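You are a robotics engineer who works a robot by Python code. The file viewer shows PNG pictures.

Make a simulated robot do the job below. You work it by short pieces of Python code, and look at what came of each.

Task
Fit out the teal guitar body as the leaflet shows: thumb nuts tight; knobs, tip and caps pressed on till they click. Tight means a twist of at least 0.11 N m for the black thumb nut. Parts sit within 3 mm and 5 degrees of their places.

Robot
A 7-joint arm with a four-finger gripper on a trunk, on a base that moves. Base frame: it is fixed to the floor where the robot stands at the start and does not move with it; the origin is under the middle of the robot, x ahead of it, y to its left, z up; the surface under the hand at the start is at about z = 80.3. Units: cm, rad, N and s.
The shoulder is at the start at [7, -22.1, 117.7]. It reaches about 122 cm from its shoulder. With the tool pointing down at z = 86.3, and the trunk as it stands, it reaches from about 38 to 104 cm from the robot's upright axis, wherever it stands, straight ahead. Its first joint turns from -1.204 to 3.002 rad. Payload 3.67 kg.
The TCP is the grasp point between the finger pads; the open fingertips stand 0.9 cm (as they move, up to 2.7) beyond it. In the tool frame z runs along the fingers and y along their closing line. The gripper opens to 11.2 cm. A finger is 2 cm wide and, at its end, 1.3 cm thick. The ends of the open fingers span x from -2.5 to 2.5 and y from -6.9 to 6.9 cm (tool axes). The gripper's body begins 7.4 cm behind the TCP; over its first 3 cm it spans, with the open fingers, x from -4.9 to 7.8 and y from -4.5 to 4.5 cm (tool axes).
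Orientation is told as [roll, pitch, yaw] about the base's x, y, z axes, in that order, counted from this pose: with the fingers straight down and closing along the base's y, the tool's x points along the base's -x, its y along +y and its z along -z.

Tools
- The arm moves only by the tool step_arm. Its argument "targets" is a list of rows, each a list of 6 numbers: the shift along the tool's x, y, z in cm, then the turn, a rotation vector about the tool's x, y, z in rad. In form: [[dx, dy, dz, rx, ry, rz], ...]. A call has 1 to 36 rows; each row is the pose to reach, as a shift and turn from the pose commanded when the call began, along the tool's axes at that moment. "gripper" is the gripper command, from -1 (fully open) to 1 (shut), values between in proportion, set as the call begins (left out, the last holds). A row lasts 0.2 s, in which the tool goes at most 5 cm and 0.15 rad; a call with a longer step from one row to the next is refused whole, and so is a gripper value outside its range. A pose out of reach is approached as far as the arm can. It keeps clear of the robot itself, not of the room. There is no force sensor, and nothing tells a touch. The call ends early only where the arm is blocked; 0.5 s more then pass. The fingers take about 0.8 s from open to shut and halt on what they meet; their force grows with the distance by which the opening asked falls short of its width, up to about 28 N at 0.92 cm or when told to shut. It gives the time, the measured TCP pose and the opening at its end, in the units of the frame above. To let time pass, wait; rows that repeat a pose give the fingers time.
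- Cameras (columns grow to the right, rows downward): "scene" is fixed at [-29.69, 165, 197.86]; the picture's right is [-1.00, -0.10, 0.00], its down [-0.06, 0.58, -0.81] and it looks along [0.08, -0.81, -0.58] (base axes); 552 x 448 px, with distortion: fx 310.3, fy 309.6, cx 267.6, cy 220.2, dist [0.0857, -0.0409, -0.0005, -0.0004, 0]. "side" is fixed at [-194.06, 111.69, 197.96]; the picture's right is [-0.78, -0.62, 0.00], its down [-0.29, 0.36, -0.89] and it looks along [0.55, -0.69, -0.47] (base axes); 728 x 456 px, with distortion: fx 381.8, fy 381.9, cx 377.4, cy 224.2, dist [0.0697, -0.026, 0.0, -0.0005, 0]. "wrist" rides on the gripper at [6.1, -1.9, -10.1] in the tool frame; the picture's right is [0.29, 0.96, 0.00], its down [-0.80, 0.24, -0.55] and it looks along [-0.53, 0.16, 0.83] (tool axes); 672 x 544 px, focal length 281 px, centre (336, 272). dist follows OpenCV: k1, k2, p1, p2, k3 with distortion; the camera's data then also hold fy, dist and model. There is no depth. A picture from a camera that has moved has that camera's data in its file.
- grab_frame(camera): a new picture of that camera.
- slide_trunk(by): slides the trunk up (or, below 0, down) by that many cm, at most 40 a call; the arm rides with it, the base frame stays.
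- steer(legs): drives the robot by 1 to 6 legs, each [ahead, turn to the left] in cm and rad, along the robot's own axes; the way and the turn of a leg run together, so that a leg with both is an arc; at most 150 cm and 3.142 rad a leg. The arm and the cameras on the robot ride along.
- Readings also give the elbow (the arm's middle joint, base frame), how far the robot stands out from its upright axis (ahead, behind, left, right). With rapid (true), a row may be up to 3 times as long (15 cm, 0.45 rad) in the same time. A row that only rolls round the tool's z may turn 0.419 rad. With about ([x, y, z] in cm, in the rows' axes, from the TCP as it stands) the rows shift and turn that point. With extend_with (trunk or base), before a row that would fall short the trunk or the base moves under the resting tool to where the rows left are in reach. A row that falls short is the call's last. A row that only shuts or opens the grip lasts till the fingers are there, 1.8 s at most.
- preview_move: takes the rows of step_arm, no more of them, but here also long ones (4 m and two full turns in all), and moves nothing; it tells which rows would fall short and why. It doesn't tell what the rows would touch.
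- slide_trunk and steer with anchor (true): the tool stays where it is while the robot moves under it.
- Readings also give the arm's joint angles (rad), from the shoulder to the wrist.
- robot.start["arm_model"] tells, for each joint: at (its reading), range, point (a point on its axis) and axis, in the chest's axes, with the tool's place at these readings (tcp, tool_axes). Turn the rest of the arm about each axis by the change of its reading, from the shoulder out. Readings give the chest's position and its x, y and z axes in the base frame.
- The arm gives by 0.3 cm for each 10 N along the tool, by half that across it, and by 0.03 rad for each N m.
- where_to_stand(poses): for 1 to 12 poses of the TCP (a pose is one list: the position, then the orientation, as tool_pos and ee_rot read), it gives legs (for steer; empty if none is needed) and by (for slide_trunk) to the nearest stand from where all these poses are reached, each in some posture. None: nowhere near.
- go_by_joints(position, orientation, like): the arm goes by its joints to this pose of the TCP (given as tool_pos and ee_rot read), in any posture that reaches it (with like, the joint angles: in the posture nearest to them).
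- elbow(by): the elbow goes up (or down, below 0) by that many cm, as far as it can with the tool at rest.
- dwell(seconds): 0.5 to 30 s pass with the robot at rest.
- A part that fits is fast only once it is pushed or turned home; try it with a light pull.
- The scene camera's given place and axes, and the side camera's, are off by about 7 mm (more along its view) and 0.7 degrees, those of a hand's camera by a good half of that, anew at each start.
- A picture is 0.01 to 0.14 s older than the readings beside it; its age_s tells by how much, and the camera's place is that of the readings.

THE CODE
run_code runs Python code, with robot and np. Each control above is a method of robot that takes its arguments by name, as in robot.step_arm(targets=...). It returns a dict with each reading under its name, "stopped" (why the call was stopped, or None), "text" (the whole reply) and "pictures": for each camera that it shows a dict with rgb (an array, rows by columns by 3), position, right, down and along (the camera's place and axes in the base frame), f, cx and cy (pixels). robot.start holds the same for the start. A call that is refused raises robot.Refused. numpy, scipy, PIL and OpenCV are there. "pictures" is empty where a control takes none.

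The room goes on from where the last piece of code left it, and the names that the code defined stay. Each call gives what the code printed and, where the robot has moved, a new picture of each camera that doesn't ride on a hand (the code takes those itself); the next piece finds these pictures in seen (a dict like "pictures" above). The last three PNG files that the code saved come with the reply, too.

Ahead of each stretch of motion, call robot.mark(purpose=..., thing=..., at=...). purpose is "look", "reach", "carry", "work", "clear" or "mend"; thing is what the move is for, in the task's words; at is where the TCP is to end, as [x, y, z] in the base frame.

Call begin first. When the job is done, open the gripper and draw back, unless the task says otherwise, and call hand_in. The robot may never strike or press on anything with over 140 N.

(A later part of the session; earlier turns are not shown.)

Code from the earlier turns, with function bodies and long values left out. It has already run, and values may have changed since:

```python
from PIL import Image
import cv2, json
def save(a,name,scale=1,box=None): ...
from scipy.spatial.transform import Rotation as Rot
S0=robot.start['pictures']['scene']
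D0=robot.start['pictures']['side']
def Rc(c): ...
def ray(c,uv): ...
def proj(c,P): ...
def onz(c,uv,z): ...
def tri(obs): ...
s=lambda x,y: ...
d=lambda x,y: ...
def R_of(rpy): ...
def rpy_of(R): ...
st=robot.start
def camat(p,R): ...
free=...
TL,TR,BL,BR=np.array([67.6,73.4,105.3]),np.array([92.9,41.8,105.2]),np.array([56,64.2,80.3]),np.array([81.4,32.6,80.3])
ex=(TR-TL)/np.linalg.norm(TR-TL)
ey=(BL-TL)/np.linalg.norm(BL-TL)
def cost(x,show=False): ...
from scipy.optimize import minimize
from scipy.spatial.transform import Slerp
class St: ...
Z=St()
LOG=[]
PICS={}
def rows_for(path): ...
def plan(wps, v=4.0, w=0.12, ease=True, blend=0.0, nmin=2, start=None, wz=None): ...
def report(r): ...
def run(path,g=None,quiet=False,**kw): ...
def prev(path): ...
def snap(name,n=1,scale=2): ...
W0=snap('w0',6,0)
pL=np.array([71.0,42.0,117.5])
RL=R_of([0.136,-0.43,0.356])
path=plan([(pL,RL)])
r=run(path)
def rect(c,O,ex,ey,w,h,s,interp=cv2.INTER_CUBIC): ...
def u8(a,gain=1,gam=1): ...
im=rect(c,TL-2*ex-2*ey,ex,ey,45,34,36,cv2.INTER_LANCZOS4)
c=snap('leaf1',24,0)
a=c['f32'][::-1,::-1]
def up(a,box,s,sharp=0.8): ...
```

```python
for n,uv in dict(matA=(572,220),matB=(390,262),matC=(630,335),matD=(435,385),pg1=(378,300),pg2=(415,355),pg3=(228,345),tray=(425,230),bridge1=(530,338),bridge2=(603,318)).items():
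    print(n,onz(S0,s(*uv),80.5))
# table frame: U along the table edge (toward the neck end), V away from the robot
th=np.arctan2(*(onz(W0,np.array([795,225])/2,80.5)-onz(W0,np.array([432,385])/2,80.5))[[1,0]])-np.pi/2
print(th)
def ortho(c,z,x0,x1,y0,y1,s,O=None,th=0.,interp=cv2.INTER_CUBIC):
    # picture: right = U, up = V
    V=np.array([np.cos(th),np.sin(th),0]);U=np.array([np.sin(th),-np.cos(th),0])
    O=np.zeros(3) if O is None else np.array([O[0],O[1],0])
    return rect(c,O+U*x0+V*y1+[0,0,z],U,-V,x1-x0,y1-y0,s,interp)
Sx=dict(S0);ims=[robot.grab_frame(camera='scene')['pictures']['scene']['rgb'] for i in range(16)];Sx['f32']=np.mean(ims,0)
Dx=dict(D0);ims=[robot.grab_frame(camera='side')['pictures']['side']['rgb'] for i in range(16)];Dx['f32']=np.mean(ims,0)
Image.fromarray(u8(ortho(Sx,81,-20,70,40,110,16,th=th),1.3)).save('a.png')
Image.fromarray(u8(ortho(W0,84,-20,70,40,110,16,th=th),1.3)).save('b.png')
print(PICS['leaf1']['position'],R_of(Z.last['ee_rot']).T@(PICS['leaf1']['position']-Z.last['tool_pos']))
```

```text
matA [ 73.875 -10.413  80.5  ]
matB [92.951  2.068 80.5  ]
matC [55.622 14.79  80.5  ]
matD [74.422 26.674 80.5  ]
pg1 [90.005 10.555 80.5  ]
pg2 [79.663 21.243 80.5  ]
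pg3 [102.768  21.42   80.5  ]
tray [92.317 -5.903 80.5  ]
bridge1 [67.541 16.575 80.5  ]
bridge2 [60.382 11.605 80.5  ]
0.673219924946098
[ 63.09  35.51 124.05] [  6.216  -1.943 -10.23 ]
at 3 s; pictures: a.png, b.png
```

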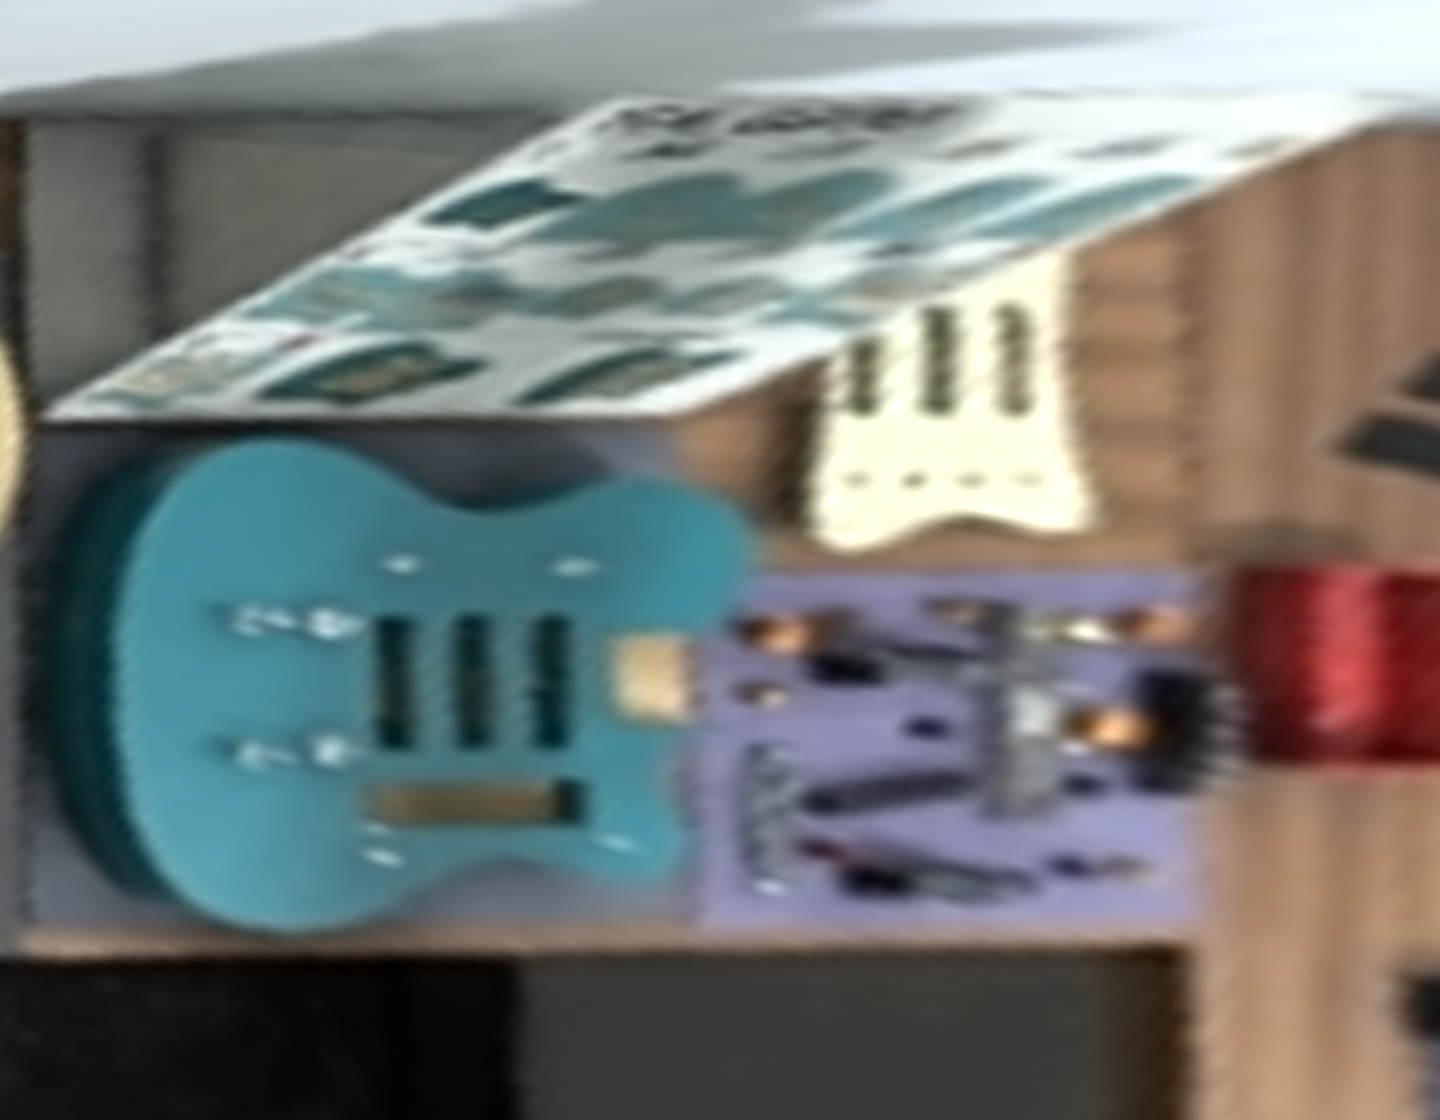

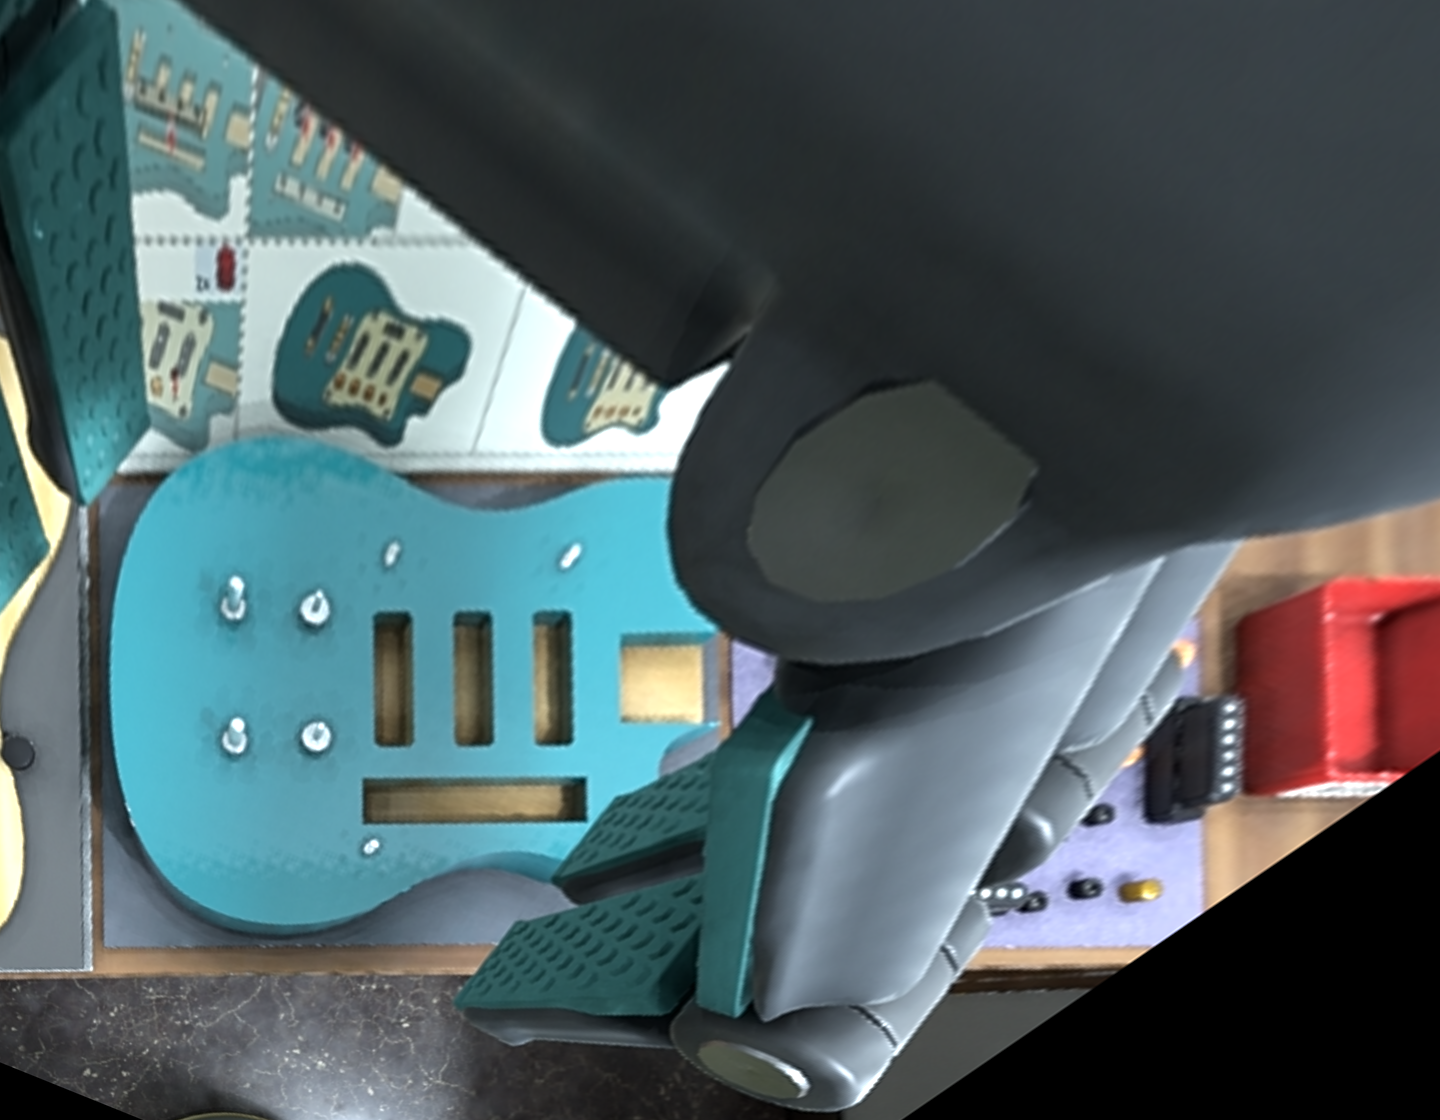

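```python
TH=0.673
Vv=np.array([np.cos(TH),np.sin(TH),0]);Uv=np.array([np.sin(TH),-np.cos(TH),0]);Zv=np.array([0,0,1.])
B=np.stack([Uv,Vv,Zv],1)
def W(u,v=None,z=None):
    return B@np.array([u,v,z]) if v is not None else np.array(u,float)@B.T
def T(p): return np.array(p,float)@B
def Rd(a=0.,tilt=0.,roll=0.): return R_of([roll,tilt,TH+a])
G=np.array([W(a,b,z) for a in np.linspace(26,55,7) for b in np.linspace(53,74,6) for z in(80.5,82.5)])
def cost(x,show=False):
    p=W(x[:3]);R=Rd(x[3],x[4],0);c=camat(p,R)
    uv=proj(c,G);du=proj(c,G+.1*Uv)-uv;dv=proj(c,G+.1*Vv)-uv
    J=np.stack([du,dv],2)*10; sv=np.linalg.svd(J,compute_uv=False)[:,1]
    dist=np.array([cv2.pointPolygonTest(free,(float(a),float(b)),True) for a,b in uv])
    pen=np.sum(np.maximum(0,5-dist)**2)*0.01+3*x[4]**2+1*x[3]**2
    if show: print(sv.min(),sv.mean(),dist.min(),T(c['position']))
    return -0.5*sv.min()-0.5*sv.mean()+pen
for yaw in (0,-0.3):
  for t in(0,.3):
    x0=np.array([40,62,100,yaw,t])
    o=minimize(cost,x0,method='Nelder-Mead',options=dict(maxiter=2500,initial_simplex=x0+np.r_[np.zeros((1,5)),np.diag([4,4,4,.2,.2])]))
    print(o.x,o.fun);cost(o.x,True)
```

```text
[ 44.216  68.997 103.028  -0.308   0.182] -7.897091023018554
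6.972062216573557 9.24644057631655 4.0118766175658624 [ 44.76   64.445 114.065]
[ 44.216  69.    103.027  -0.308   0.182] -7.89709104291361
6.972397644403582 9.246473702820165 4.012105147004615 [ 44.761  64.449 114.065]
[ 44.217  69.003 103.026  -0.308   0.182] -7.897090391905862
6.972798132058686 9.246570320269344 4.008389427611566 [ 44.762  64.454 114.064]
[ 44.215  68.996 103.028  -0.308   0.182] -7.897091008102432
6.971896602116924 9.246455140673659 4.013781029555466 [ 44.759  64.443 114.065]
at 3 s; pictures: none, as the robot has not moved
```

```python
pM=W(43,68,103.5);RM=Rd(-0.27,0.16)
path=plan([(pM,RM)]); print(len(path)); prev(path)
robot.mark(purpose='look',thing='parts on the mat',at=list(map(float,pM)))
r=run(path)
c=snap('mat1',12)
print(R_of(r['ee_rot']).T@(c['position']-r['tool_pos']),Z.R.T@(c['position']-Z.p))
Image.fromarray(u8(ortho(c,81,22,58,50,78,40,th=TH),1.2)).save('a.png')
```

```text
11
every row is in reach
t 5.4 pos [ 79.87   8.93 103.15] rot [0.004, 0.161, 0.405] w 11.22 | err [-0.106  0.167 -0.35 ] [0.003 0.002 0.001] stopped None
[  6.223  -1.86  -10.1  ] [ 6.186 -1.714 -9.749]
at 5 s; pictures: scene, side, mat1.png, a.png
```

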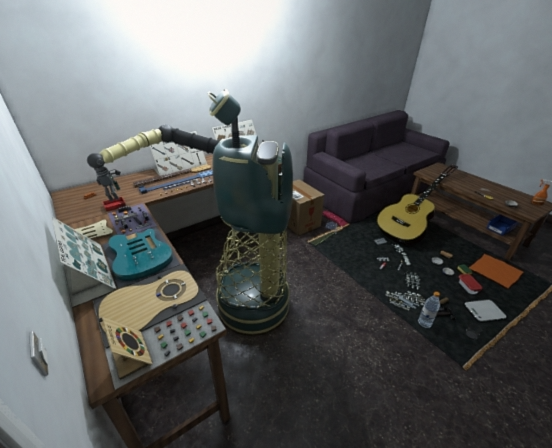

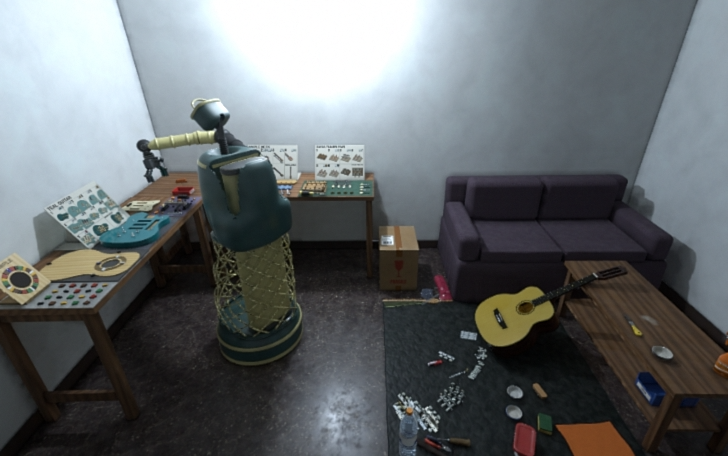

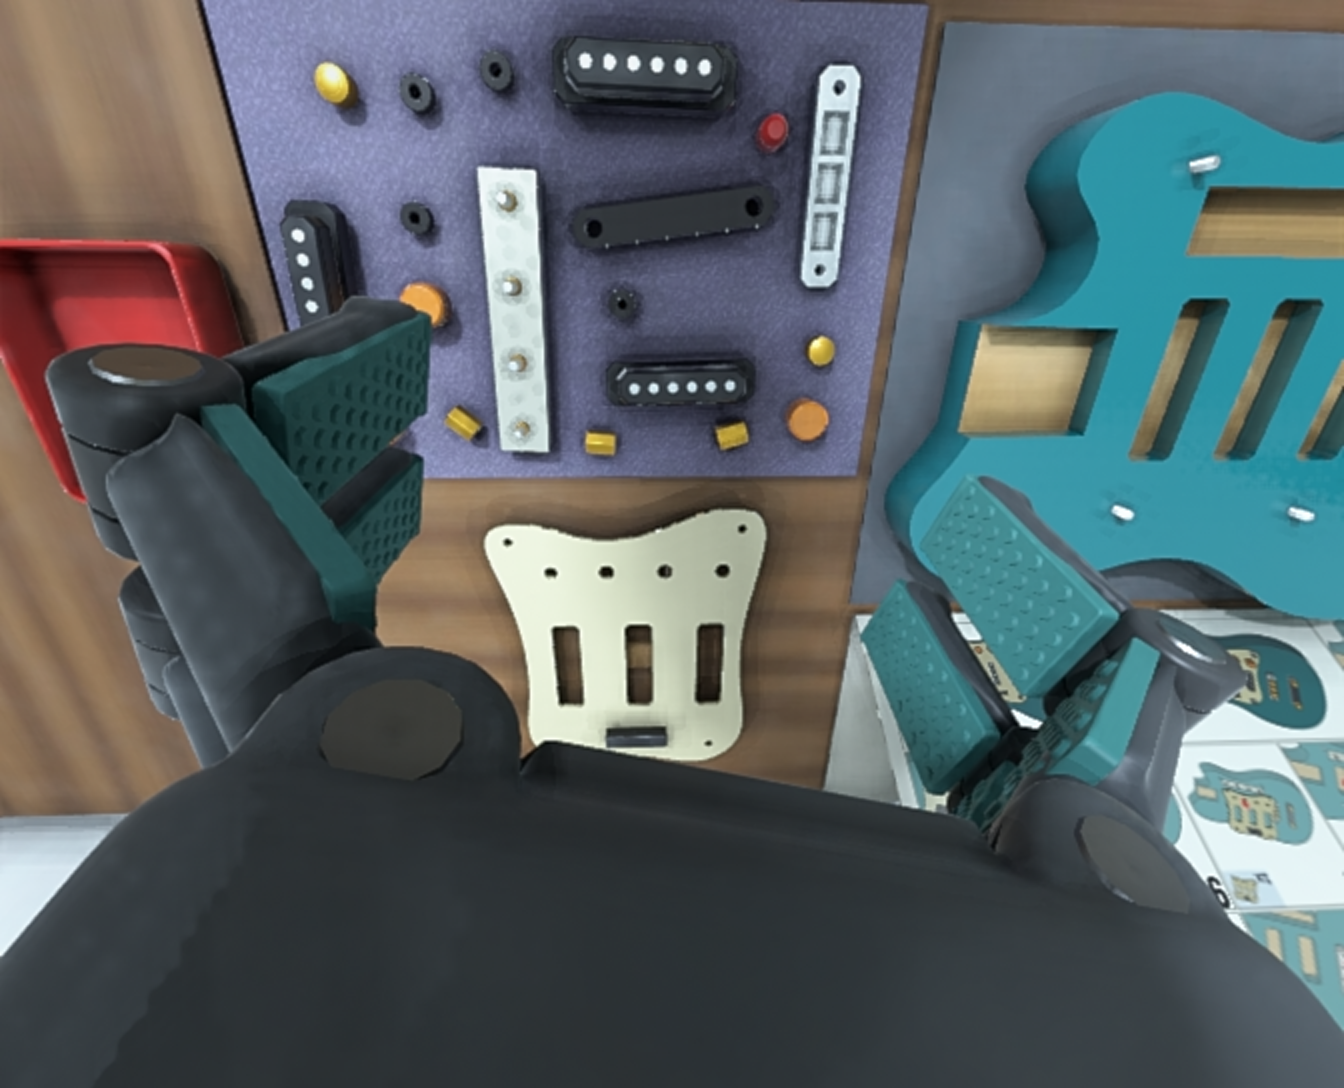

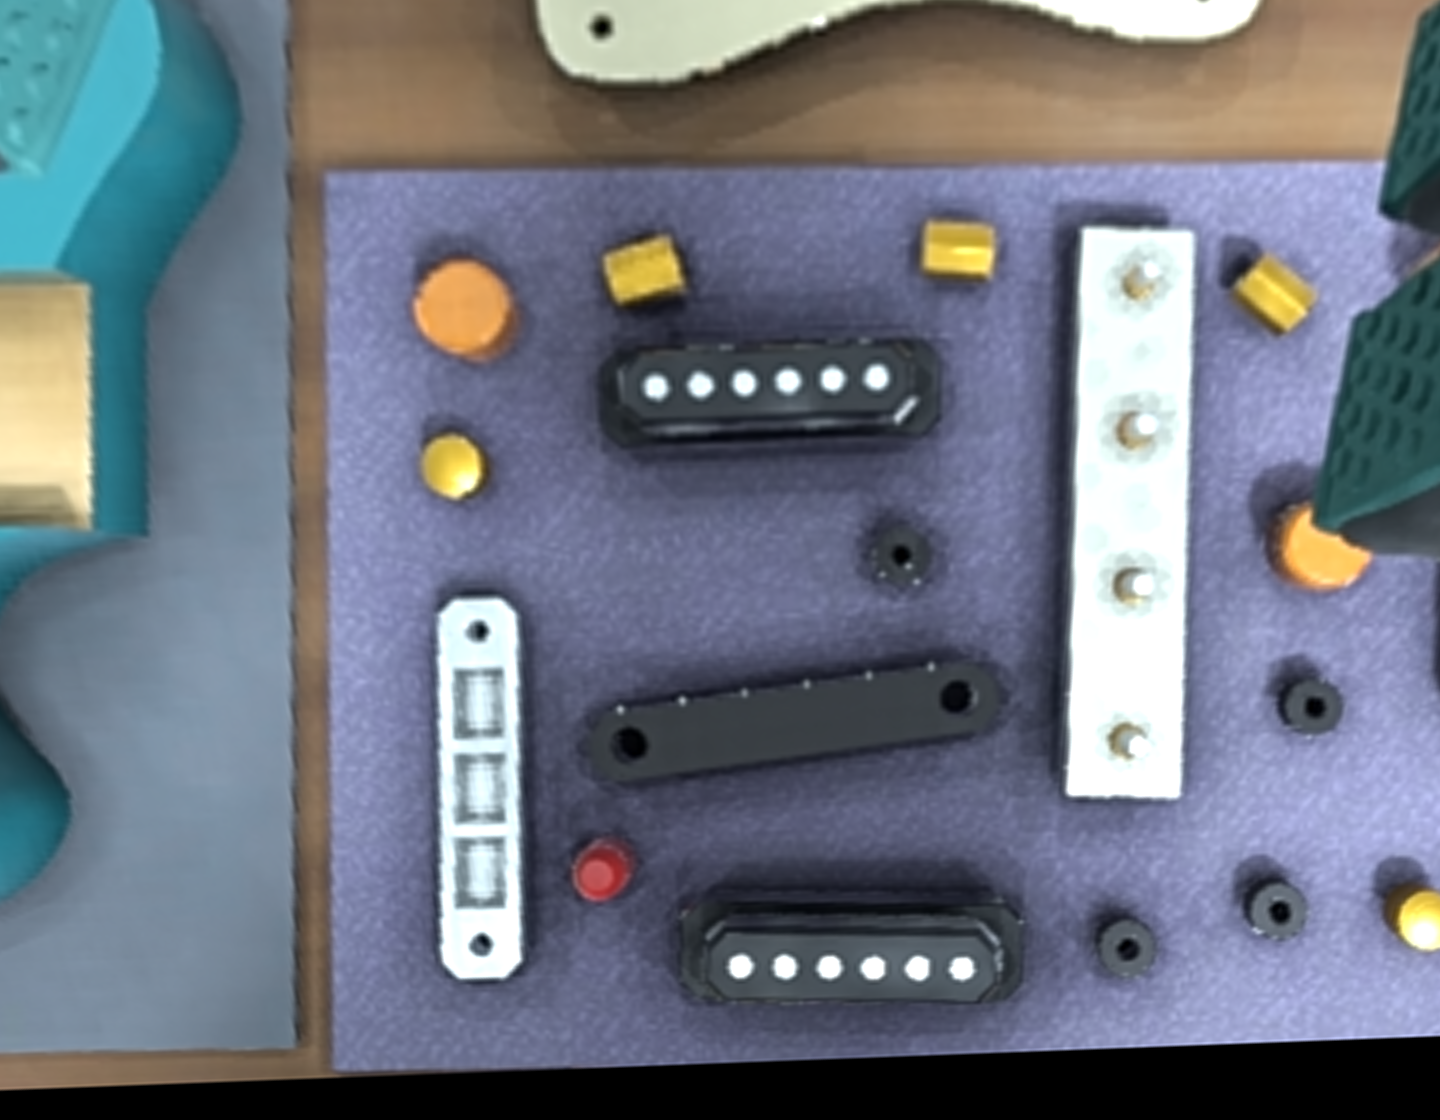

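```python
def gw(w): return float(np.clip(1-2*w/11.2,-1,1))
p1=W(33.6,59.5,90.5);R1=Rd(0)
path=plan([(p1,R1)],v=3.5); print(len(path)); prev(path)
robot.mark(purpose='reach',thing='bridge',at=list(map(float,W(33.8,59.5,83.3))))
r=run(path,g=gw(3.2))
c=snap('br1',12)
print(R_of(r['ee_rot']).T@(c['position']-r['tool_pos']),Z.R.T@(c['position']-Z.p))
Image.fromarray(u8(ortho(c,81,22,50,50,72,55,th=TH),1.1)).save('a.png')
print(r['text'])
```

```text
7
every row is in reach
t 7.3 pos [67.61 10.92 90.52] rot [0.0, -0.002, 0.671] w 3.22 | err [0.14  0.105 0.02 ] [ 0.001 -0.002 -0.002] stopped None
[ 6.158 -1.863 -9.922] [ 6.006 -1.855 -9.93 ]
time_s: 7.3
tool_pos: [67.61, 10.92, 90.52]
ee_rot: [0.0, -0.002, 0.671]
width: 3.22
joint angles: [1.682, 0.318, 1.342, 1.766, 1.637, 1.36, -2.382]
elbow: [57.25, -34.97, 122.4]
joints allow a turn about the tool's z of: [5.411, -0.524]
trunk travel left (down, up): [-62.5, 21.5]
robot x, y, heading: [-0.15, 0.25, 0.005]
stands out: [72.5, 28.0, 30.0, 42.7]
chest position: [-0.04, -0.0, 117.55]
chest axes: [[1.0, 0.0, -0.0003], [0.0, 1.0, 0.0003], [0.0003, -0.0003, 1.0]]
at 7 s; pictures: scene, side, br1.png, a.png
```

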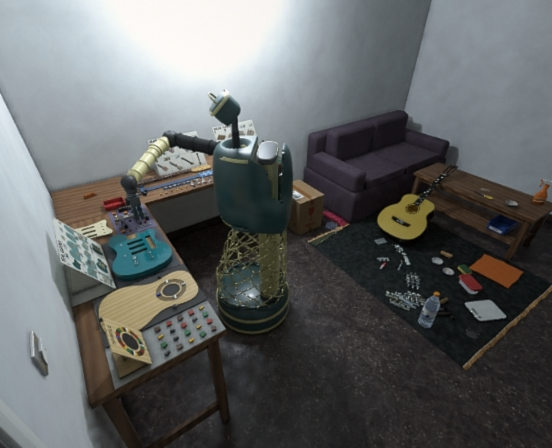

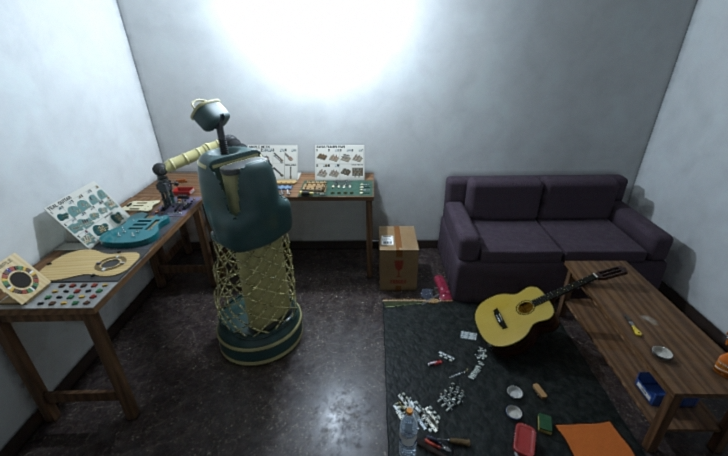

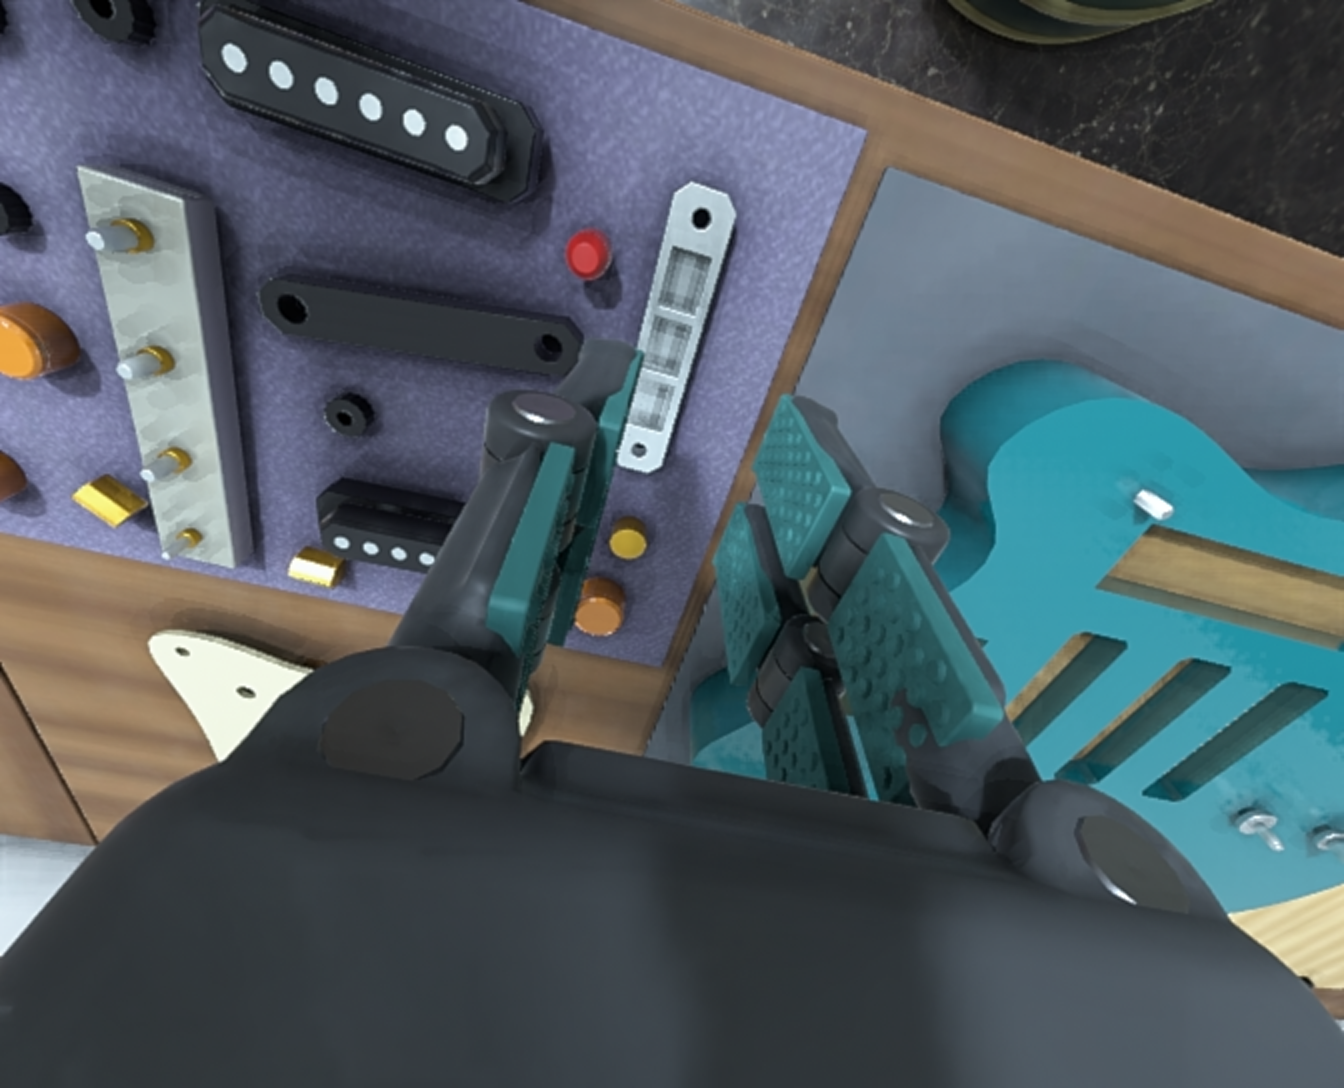

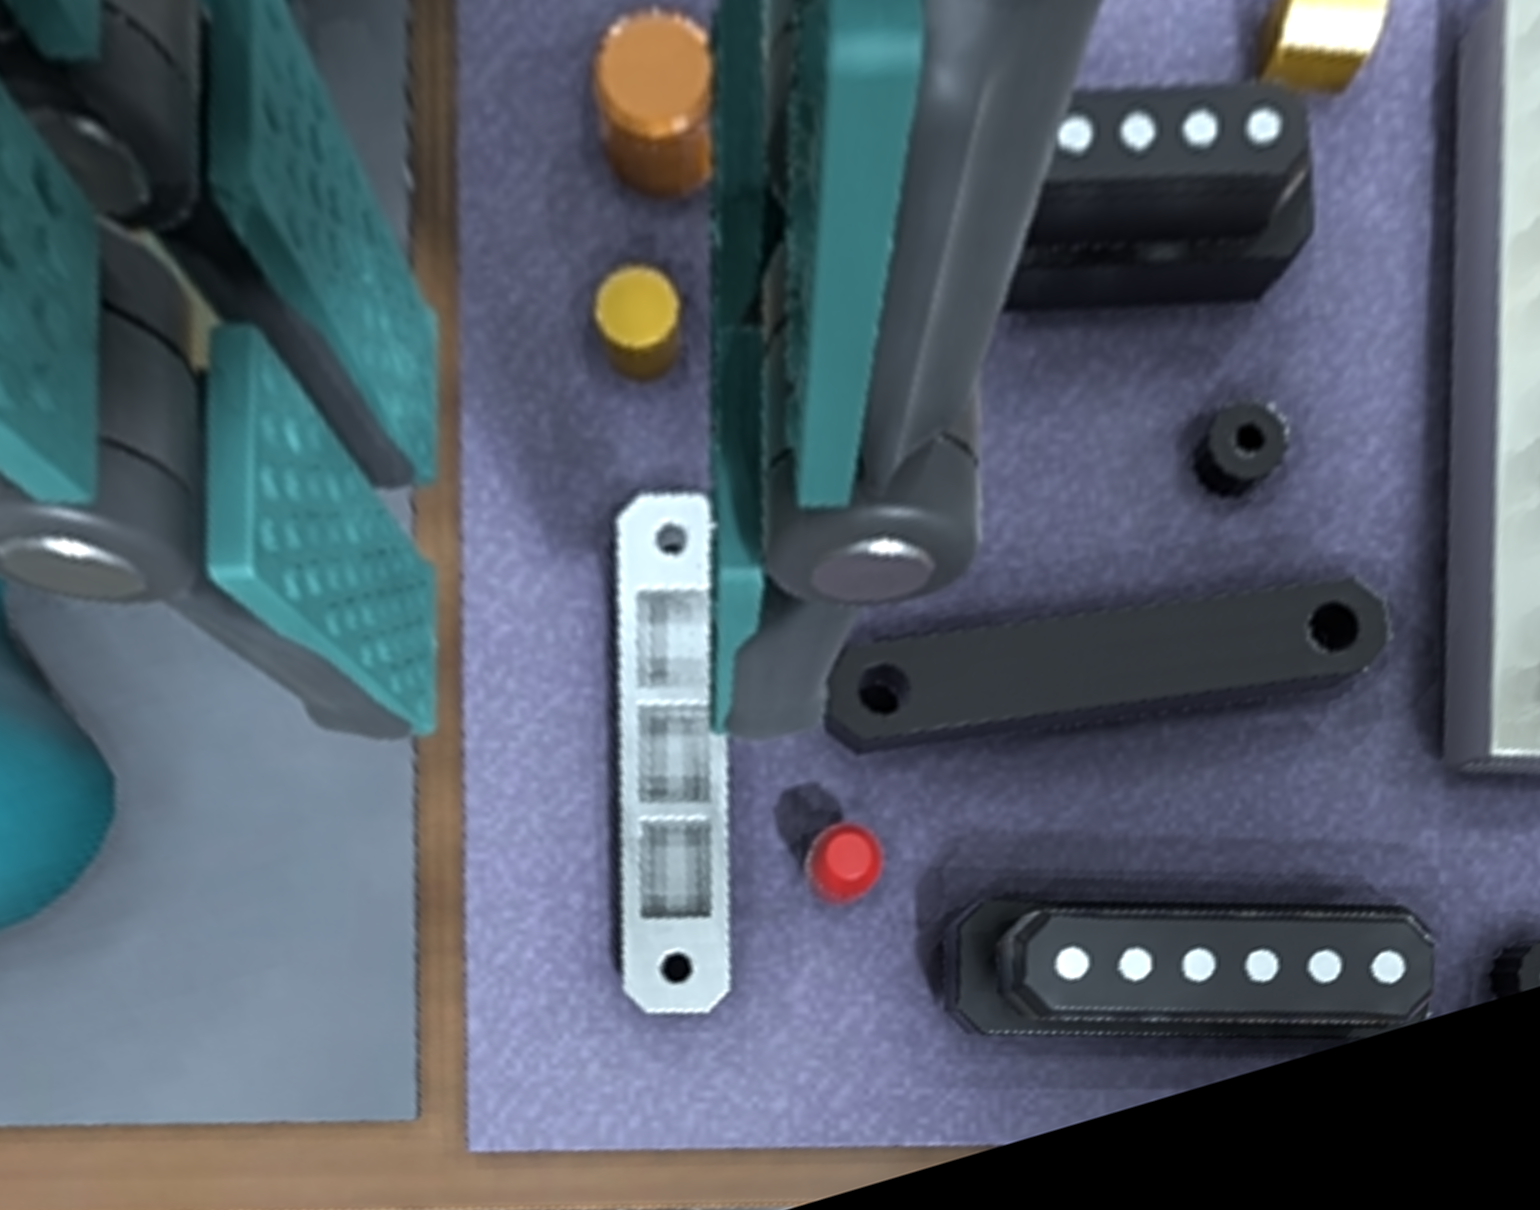

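```python
def gray(c):
    if 'g' not in c: c['g']=c['f32'].astype(np.float32)@np.array([.3,.5,.2],np.float32)
    return c['g']
def patch(c,P,h,s,img=None):
    n=int(round(h*s)); a=np.arange(-n,n+1)/s
    X,Y=np.meshgrid(a,a)
    Q=P+X[...,None]*Uv-Y[...,None]*Vv
    uv=proj(c,Q.reshape(-1,3)).reshape(X.shape+(2,)).astype(np.float32)
    return cv2.remap(gray(c) if img is None else img,uv[...,0],uv[...,1],cv2.INTER_CUBIC),uv
def match(ca,cb,P,h=.5,srch=.6,s=40,hp=None,Pb=None):
    Pb=P if Pb is None else Pb
    A,_=patch(ca,P,h,s);Bq,uv=patch(cb,Pb,h+srch,s)
    if hp: 
        A=cv2.GaussianBlur(A,(0,0),1.2)-cv2.GaussianBlur(A,(0,0),hp*s);Bq=cv2.GaussianBlur(Bq,(0,0),1.2)-cv2.GaussianBlur(Bq,(0,0),hp*s)
    m=cv2.matchTemplate(Bq,A,cv2.TM_CCOEFF_NORMED)
    y,x=np.unravel_index(m.argmax(),m.shape)
    if not(0<x<m.shape[1]-1 and 0<y<m.shape[0]-1): return None,0
    dx=.5*(m[y,x-1]-m[y,x+1])/(m[y,x-1]-2*m[y,x]+m[y,x+1]);dy=.5*(m[y-1,x]-m[y+1,x])/(m[y-1,x]-2*m[y,x]+m[y+1,x])
    c0=(m.shape[0]-1)/2
    return Pb+(x+dx-c0)/s*Uv-(y+dy-c0)/s*Vv,float(m[y,x])
A_,B_=PICS['mat1'],PICS['br1']
for z in (80.0,80.3,80.6):
  print(z)
  for u,v in[(31.5,52),(37,52.5),(31.3,62),(38,63),(42,63),(46,57.3),(47,64),(44,57.5)]:
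    q,sc=match(A_,B_,W(u,v,z),h=.8,srch=.8,hp=.25); print(u,v,None if q is None else (T(q)-[u,v,z])[:2],round(sc,2))
for k in PICS: print(k,PICS[k]['position'],PICS[k]['right'],PICS[k]['down'],PICS[k]['along'])
print(repr(B_['position'][0]))
```

```text
80.0
31.5 52 [0.31  0.083] 0.91
37 52.5 [0.299 0.071] 0.9
31.3 62 [0.305 0.048] 0.75
38 63 [ 0.742 -0.26 ] 0.31
42 63 [0.257 0.007] 0.7
46 57.3 [0.262 0.057] 0.65
47 64 [ 0.229 -0.004] 0.66
44 57.5 [0.263 0.052] 0.7
80.3
31.5 52 [0.267 0.019] 0.84
37 52.5 [ 0.218 -0.008] 0.9
31.3 62 [ 0.259 -0.088] 0.81
38 63 [ 0.684 -0.383] 0.3
42 63 [ 0.147 -0.134] 0.7
46 57.3 [ 0.126 -0.044] 0.57
47 64 [ 0.086 -0.155] 0.65
44 57.5 [ 0.141 -0.049] 0.67
80.6
31.5 52 [ 0.219 -0.051] 0.75
37 52.5 [ 0.134 -0.09 ] 0.9
31.3 62 [ 0.218 -0.222] 0.85
38 63 [ 0.679 -0.496] 0.31
42 63 [ 0.035 -0.277] 0.7
46 57.3 [-0.01  -0.151] 0.44
47 64 [-0.058 -0.296] 0.65
44 57.5 [ 0.019 -0.151] 0.6
w0 [ 30.93  35.12 120.25] [-0.286  0.958 -0.001] [0.797 0.238 0.554] [ 0.531  0.158 -0.832]
leaf1 [ 63.09  35.51 124.05] [-0.627  0.779 -0.   ] [0.401 0.323 0.857] [ 0.668  0.537 -0.515]
mat1 [ 76.46   5.4  114.11] [-0.638  0.768  0.049] [0.711 0.564 0.419] [ 0.294  0.303 -0.906]
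br1 [ 63.93   5.62 100.43] [-0.82   0.572  0.   ] [0.476 0.682 0.555] [ 0.318  0.455 -0.832]
np.float64(63.93)
at 7 s; pictures: none, as the robot has not moved
```

```python
from scipy.sparse import lil_matrix
HE=np.zeros(6)   # hand-eye correction in camera axes
for c in PICS.values():
    if 'pos0' not in c:
        c['pos0']=c['position'].copy(); c['R0']=Rot.from_matrix(Rc(c)).as_matrix(); c['d']=np.zeros(6)
def campose(c,he,d):
    R=c['R0']@Rot.from_rotvec(he[3:]).as_matrix(); p=c['pos0']+c['R0']@he[:3]
    return p+d[:3],Rot.from_rotvec(d[3:]).as_matrix()@R
def setcam(c):
    p,R=campose(c,HE,c['d']); c['position']=p;c['right'],c['down'],c['along']=R.T
for c in PICS.values(): setcam(c)
_snap=snap
def snap(name,n=8,scale=2):
    c=_snap(name,n,scale); c['pos0']=c['position'].copy(); c['R0']=Rot.from_matrix(Rc(c)).as_matrix(); c['d']=np.zeros(6); setcam(c); return c
LM={}  # name -> dict(P, obs{pic:uv}, zg)
ZG={}
def addlm(name,obs,zg=None,sig=.3,P=None):
    if P is None: P,_=tri([(PICS[k],np.array(uv)) for k,uv in obs.items()])
    LM[name]=dict(P=np.array(P,float),obs={k:np.array(v,float) for k,v in obs.items()},zg=zg,sig=sig)
    if zg and zg not in ZG: ZG[zg]=P[2]
def ba(sp=.05,sr=.001,verbose=True,names=None):
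    global HE
    ln=[k for k,l in LM.items() if len(l['obs'])>=2]
    pn=sorted({k for n in ln for k in LM[n]['obs']})
    zn=sorted({LM[n]['zg'] for n in ln if LM[n]['zg']})
    x0=np.r_[HE,np.concatenate([PICS[k]['d'] for k in pn]),[ZG[z] for z in zn],np.concatenate([LM[n]['P'] for n in ln])]
    o1=6;o2=o1+6*len(pn);o3=o2+len(zn)
    ci=np.array([pn.index(k) for n in ln for k in LM[n]['obs']]);li=np.array([i for i,n in enumerate(ln) for k in LM[n]['obs']])
    uv=np.array([v for n in ln for v in LM[n]['obs'].values()]);sg=np.array([LM[n]['sig'] for n in ln for v in LM[n]['obs']])
    zl=np.array([i for i,n in enumerate(ln) if LM[n]['zg']],int);zi=np.array([zn.index(LM[ln[i]]['zg']) for i in zl],int)
    P0=np.array([PICS[k]['pos0'] for k in pn]);Rr=np.array([PICS[k]['R0'] for k in pn])
    def rep(x):
        d=x[o1:o2].reshape(-1,6);he=x[:6]
        cp=P0+Rr@he[:3]+d[:,:3];cR=Rot.from_rotvec(d[:,3:]).as_matrix()@Rr@Rot.from_rotvec(he[3:]).as_matrix()
        X=x[o3:].reshape(-1,3);q=np.einsum('nij,ni->nj',cR[ci],X[li]-cp[ci])
        return 280.8*q[:,:2]/q[:,2:]+PP-uv,d,X
    def f(x):
        e,d,X=rep(x);e=e/sg[:,None]
        n=np.linalg.norm(e,axis=1)+1e-9; e=e*np.sqrt(2*4*(np.sqrt(1+n*n/4)-1)/(n*n)+1e-12)[:,None]
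        return np.r_[e.ravel(),(d/np.r_[[sp]*3,[sr]*3]).ravel(),x[:6]/np.r_[[.3]*3,[.005]*3],(X[zl,2]-x[o2:o3][zi])/.005]
    m=len(f(x0));S=lil_matrix((m,len(x0)),dtype=int)
    for j,(a,b) in enumerate(zip(ci,li)):
        S[2*j:2*j+2,:6]=1;S[2*j:2*j+2,o1+6*a:o1+6*a+6]=1;S[2*j:2*j+2,o3+3*b:o3+3*b+3]=1
    k=2*len(ci)
    for j in range(6*len(pn)): S[k+j,o1+j]=1
    k+=6*len(pn)
    for j in range(6): S[k+j,j]=1
    k+=6
    for j,(a,b) in enumerate(zip(zl,zi)): S[k+j,o3+3*a+2]=1;S[k+j,o2+b]=1
    from scipy.optimize._numdiff import approx_derivative,group_columns
    import scipy.sparse as sps, scipy.sparse.linalg as spl
    S=S.tocsr();grp=group_columns(S);x=x0.copy()
    for it in range(25):
        r=f(x);J=approx_derivative(f,x,method='2-point',abs_step=1e-6,sparsity=(S,grp)).tocsr()
        H=(J.T@J).tocsc();dx=spl.spsolve(H+1e-6*sps.eye(len(x)),-J.T@r)
        t=1
        while np.sum(f(x+t*dx)**2)>np.sum(r**2) and t>1e-3: t/=2
        x=x+t*dx
        if np.abs(t*dx).max()<2e-4: break
    e,d,X=rep(x);HE=x[:6].copy()
    for i,k in enumerate(pn): PICS[k]['d']=d[i].copy()
    for c in PICS.values(): setcam(c)
    for i,z in enumerate(zn): ZG[z]=x[o2+i]
    for i,n in enumerate(ln): LM[n]['P']=X[i].copy()
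    if verbose:
        sd=np.sqrt([spl.spsolve(H,np.eye(len(x))[i])[i] for i in range(6)])
        print('HE',HE[:3],HE[3:]*1000,'sd',sd[:3],sd[3:]*1000,'cost',np.sum(f(x)**2).round(1),'n',len(ci),'ZG',{k:round(v,3) for k,v in ZG.items()})
        for i,k in enumerate(pn):
            if names is None or k in names: print(' ',k,d[i,:3]@B,d[i,3:]@B*1000,'rms',np.sqrt(np.mean(e[ci==i]**2)).round(2),(ci==i).sum())
        bad=np.where(np.linalg.norm(e,axis=1)/sg>3.5)[0]
        print('  bad',[(ln[li[j]],pn[ci[j]],e[j].round(1).tolist()) for j in bad][:12],len(bad))
PP=np.array([336.,272.])
def purple(c):
    a=cv2.GaussianBlur(c['f32'].astype(np.float32),(0,0),.8);r,g,b=a[...,0],a[...,1],a[...,2]
    return ((b>1.14*g)&(b>1.12*r)&(r>.92*g)&(b>75)).astype(np.float32)
def matlm(ka,kb,step=1.6,h=.7,srch=.5,thr=.6):
    ca,cb=PICS[ka],PICS[kb];ma,mb=purple(ca),purple(cb);z=ZG.get('mat',80.2);n=0
    for u in np.arange(31,60,step):
        for v in np.arange(51.5,74,step):
            P=W(u,v,z)
            if patch(ca,P,h+.1,10,ma)[0].min()<.5 or patch(cb,P,h+.15,10,mb)[0].min()<.5: continue
            q,sc=match(ca,cb,P,h,srch,hp=.25)
            if sc>thr: addlm(f'm_{ka}_{kb}_{u:.1f}_{v:.1f}',{ka:proj(ca,P),kb:proj(cb,q)},'mat',.2,P);n+=1
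    return n
print(matlm('mat1','br1'))
h2=lambda x,y:np.array([(x+.5)/2-.5,(y+.5)/2-.5])
def lmm(name,ref,uv,others,z=None,h=.45,srch=.4,zg=None,sig=.25):
    obs={ref:h2(*uv)}
    for k,o in others.items(): obs[k]=h2(*o)
    P,_=tri([(PICS[k],o) for k,o in obs.items()])
    if z is not None: P[2]=z
    Pa=onz(PICS[ref],obs[ref],P[2])
    for k in others:
        q,sc=match(PICS[ref],PICS[k],Pa,h,srch,Pb=onz(PICS[k],obs[k],P[2]))
        if q is None or sc<.7: print('weak',name,k,sc)
        if q is not None: obs[k]=proj(PICS[k],q)
    addlm(name,obs,zg,sig,Pa)
for i,(a,b) in enumerate(zip([(586,61),(609,62),(633,63),(657,65),(681,66),(705,68)],[(234,58),(281,75),(326,91),(371,106),(414,122),(456,137)])):
    lmm(f'puA{i}','br1',b,{'mat1':a},zg='putop')
for i,(a,b) in enumerate(zip([(634,389),(653,388),(673,388)],[(342,542),(371,548),(399,554)])):
    lmm(f'puB{i}','br1',b,{'mat1':a},zg='putop')
lmm('brh0','br1',(701,218),{'mat1':(839,87)},zg='brtop');lmm('brh1','br1',(639,450),{'mat1':(820,270)},zg='brtop')
lmm('tph0','br1',(549,347),{'mat1':(754,207)},zg='tptop',h=.6);lmm('tph1','br1',(292,309),{'mat1':(594,228)},zg='tptop',h=.6)
lmm('pgh0','br1',(182,651),{'mat1':(508,542)},zg='pgtop');lmm('pgh1','br1',(246,691),{'mat1':(551,572)},zg='pgtop',h=.6)
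lmm('gmat0','br1',(888,168),{'mat1':(945,24)},h=.7)
lmm('cav_ctl_a','br1',(1098,588),{'mat1':(1186,254),'w0':(448,536)},zg='top',sig=.6,h=.6)
lmm('cav_ctl_b','br1',(1149,526),{'mat1':(1210,186),'w0':(428,509)},zg='top',sig=.6,h=.6)
ba(.1,.002)
for k in LM:
    if not k.startswith('m_'): print(k,T(LM[k]['P']))
```

```text
12
weak cav_ctl_a mat1 0
weak cav_ctl_b mat1 0
weak cav_ctl_b w0 0
HE [-0.08   0.196  0.098] [-4.529 -5.649 -1.206] sd [0.237 0.251 0.288] [2.267 2.725 3.076] cost 23.2 n 62 ZG {'mat': np.float64(80.037), 'putop': np.float64(82.793), 'brtop': np.float64(80.872), 'tptop': np.float64(81.128), 'pgtop': np.float64(81.402), 'top': np.float64(84.193)}
  br1 [-0.064  0.008 -0.036] [0.582 0.213 0.581] rms 0.12 30
  mat1 [0.038 0.01  0.023] [ 0.085 -0.443 -0.553] rms 0.19 30
  w0 [ 0.026 -0.018  0.013] [-0.196 -0.505 -0.311] rms 0.13 2
  bad [] 0
puA0 [46.182 54.68  82.793]
puA1 [45.128 54.696 82.793]
puA2 [44.091 54.706 82.793]
puA3 [43.033 54.7   82.793]
puA4 [41.992 54.726 82.793]
puA5 [40.954 54.738 82.793]
puB0 [44.165 68.64  82.793]
puB1 [43.111 68.612 82.793]
puB2 [42.076 68.595 82.793]
brh0 [34.309 54.775 80.872]
brh1 [34.204 62.644 80.872]
tph0 [38.058 59.78  81.127]
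tph1 [46.226 60.942 81.128]
pgh0 [52.314 78.485 81.402]
pgh1 [49.76  80.612 81.402]
gmat0 [29.284 51.984 80.059]
cav_ctl_a [16.968 61.648 84.193]
cav_ctl_b [17.088 58.882 84.194]
at 7 s; pictures: none, as the robot has not moved
```

```python
from PIL import ImageDraw
def zoom(c,box,s,gain=1.,gam=1.,marks=None,grid=10,lines=None):
    a=c['f32'][max(0,box[1]):box[3],max(0,box[0]):box[2]].astype(np.float32);box=(max(0,box[0]),max(0,box[1]),box[2],box[3])
    im=Image.fromarray(u8(cv2.resize(a,None,fx=s,fy=s,interpolation=cv2.INTER_CUBIC),gain,gam));d=ImageDraw.Draw(im)
    f=lambda u,v:((u-box[0]+.5)*s-.5,(v-box[1]+.5)*s-.5)
    if grid:
        for u in range(-(-box[0]//grid)*grid,box[2],grid):
            x=f(u,0)[0];d.line([(x,0),(x,8)],fill=(255,255,0));d.text((x+2,8),str(u),fill=(255,255,0))
        for v in range(-(-box[1]//grid)*grid,box[3],grid):
            y=f(0,v)[1];d.line([(0,y),(8,y)],fill=(255,255,0));d.text((10,y-5),str(v),fill=(255,255,0))
    for m in ([] if marks is None else marks):
        x,y=f(*m);d.line([(x-4,y),(x+4,y)],fill=(255,0,0));d.line([(x,y-4),(x,y+4)],fill=(255,0,0))
    for l in (lines or []):
        col=(255,0,0)
        if isinstance(l,tuple): l,col=l
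        d.line([f(*m) for m in l],fill=col)
    return im
def hcat(ims):
    o=Image.new('RGB',(sum(i.width for i in ims),max(i.height for i in ims)));x=0
    for i in ims:o.paste(i,(x,0));x+=i.width
    return o
def vcat(ims):
    o=Image.new('RGB',(max(i.width for i in ims),sum(i.height for i in ims)));y=0
    for i in ims:o.paste(i,(0,y));y+=i.height
    return o
hcat([zoom(PICS['leaf1'],(170,140,230,300),8,1.3,.7),zoom(PICS['leaf1'],(420,225,540,385),8,1.3,.7)]).save('a.png')
zoom(PICS['br1'],(260,160,440,350),7,1.1,.8).save('b.png')
```

```text
at 7 s; pictures: a.png, b.png
```

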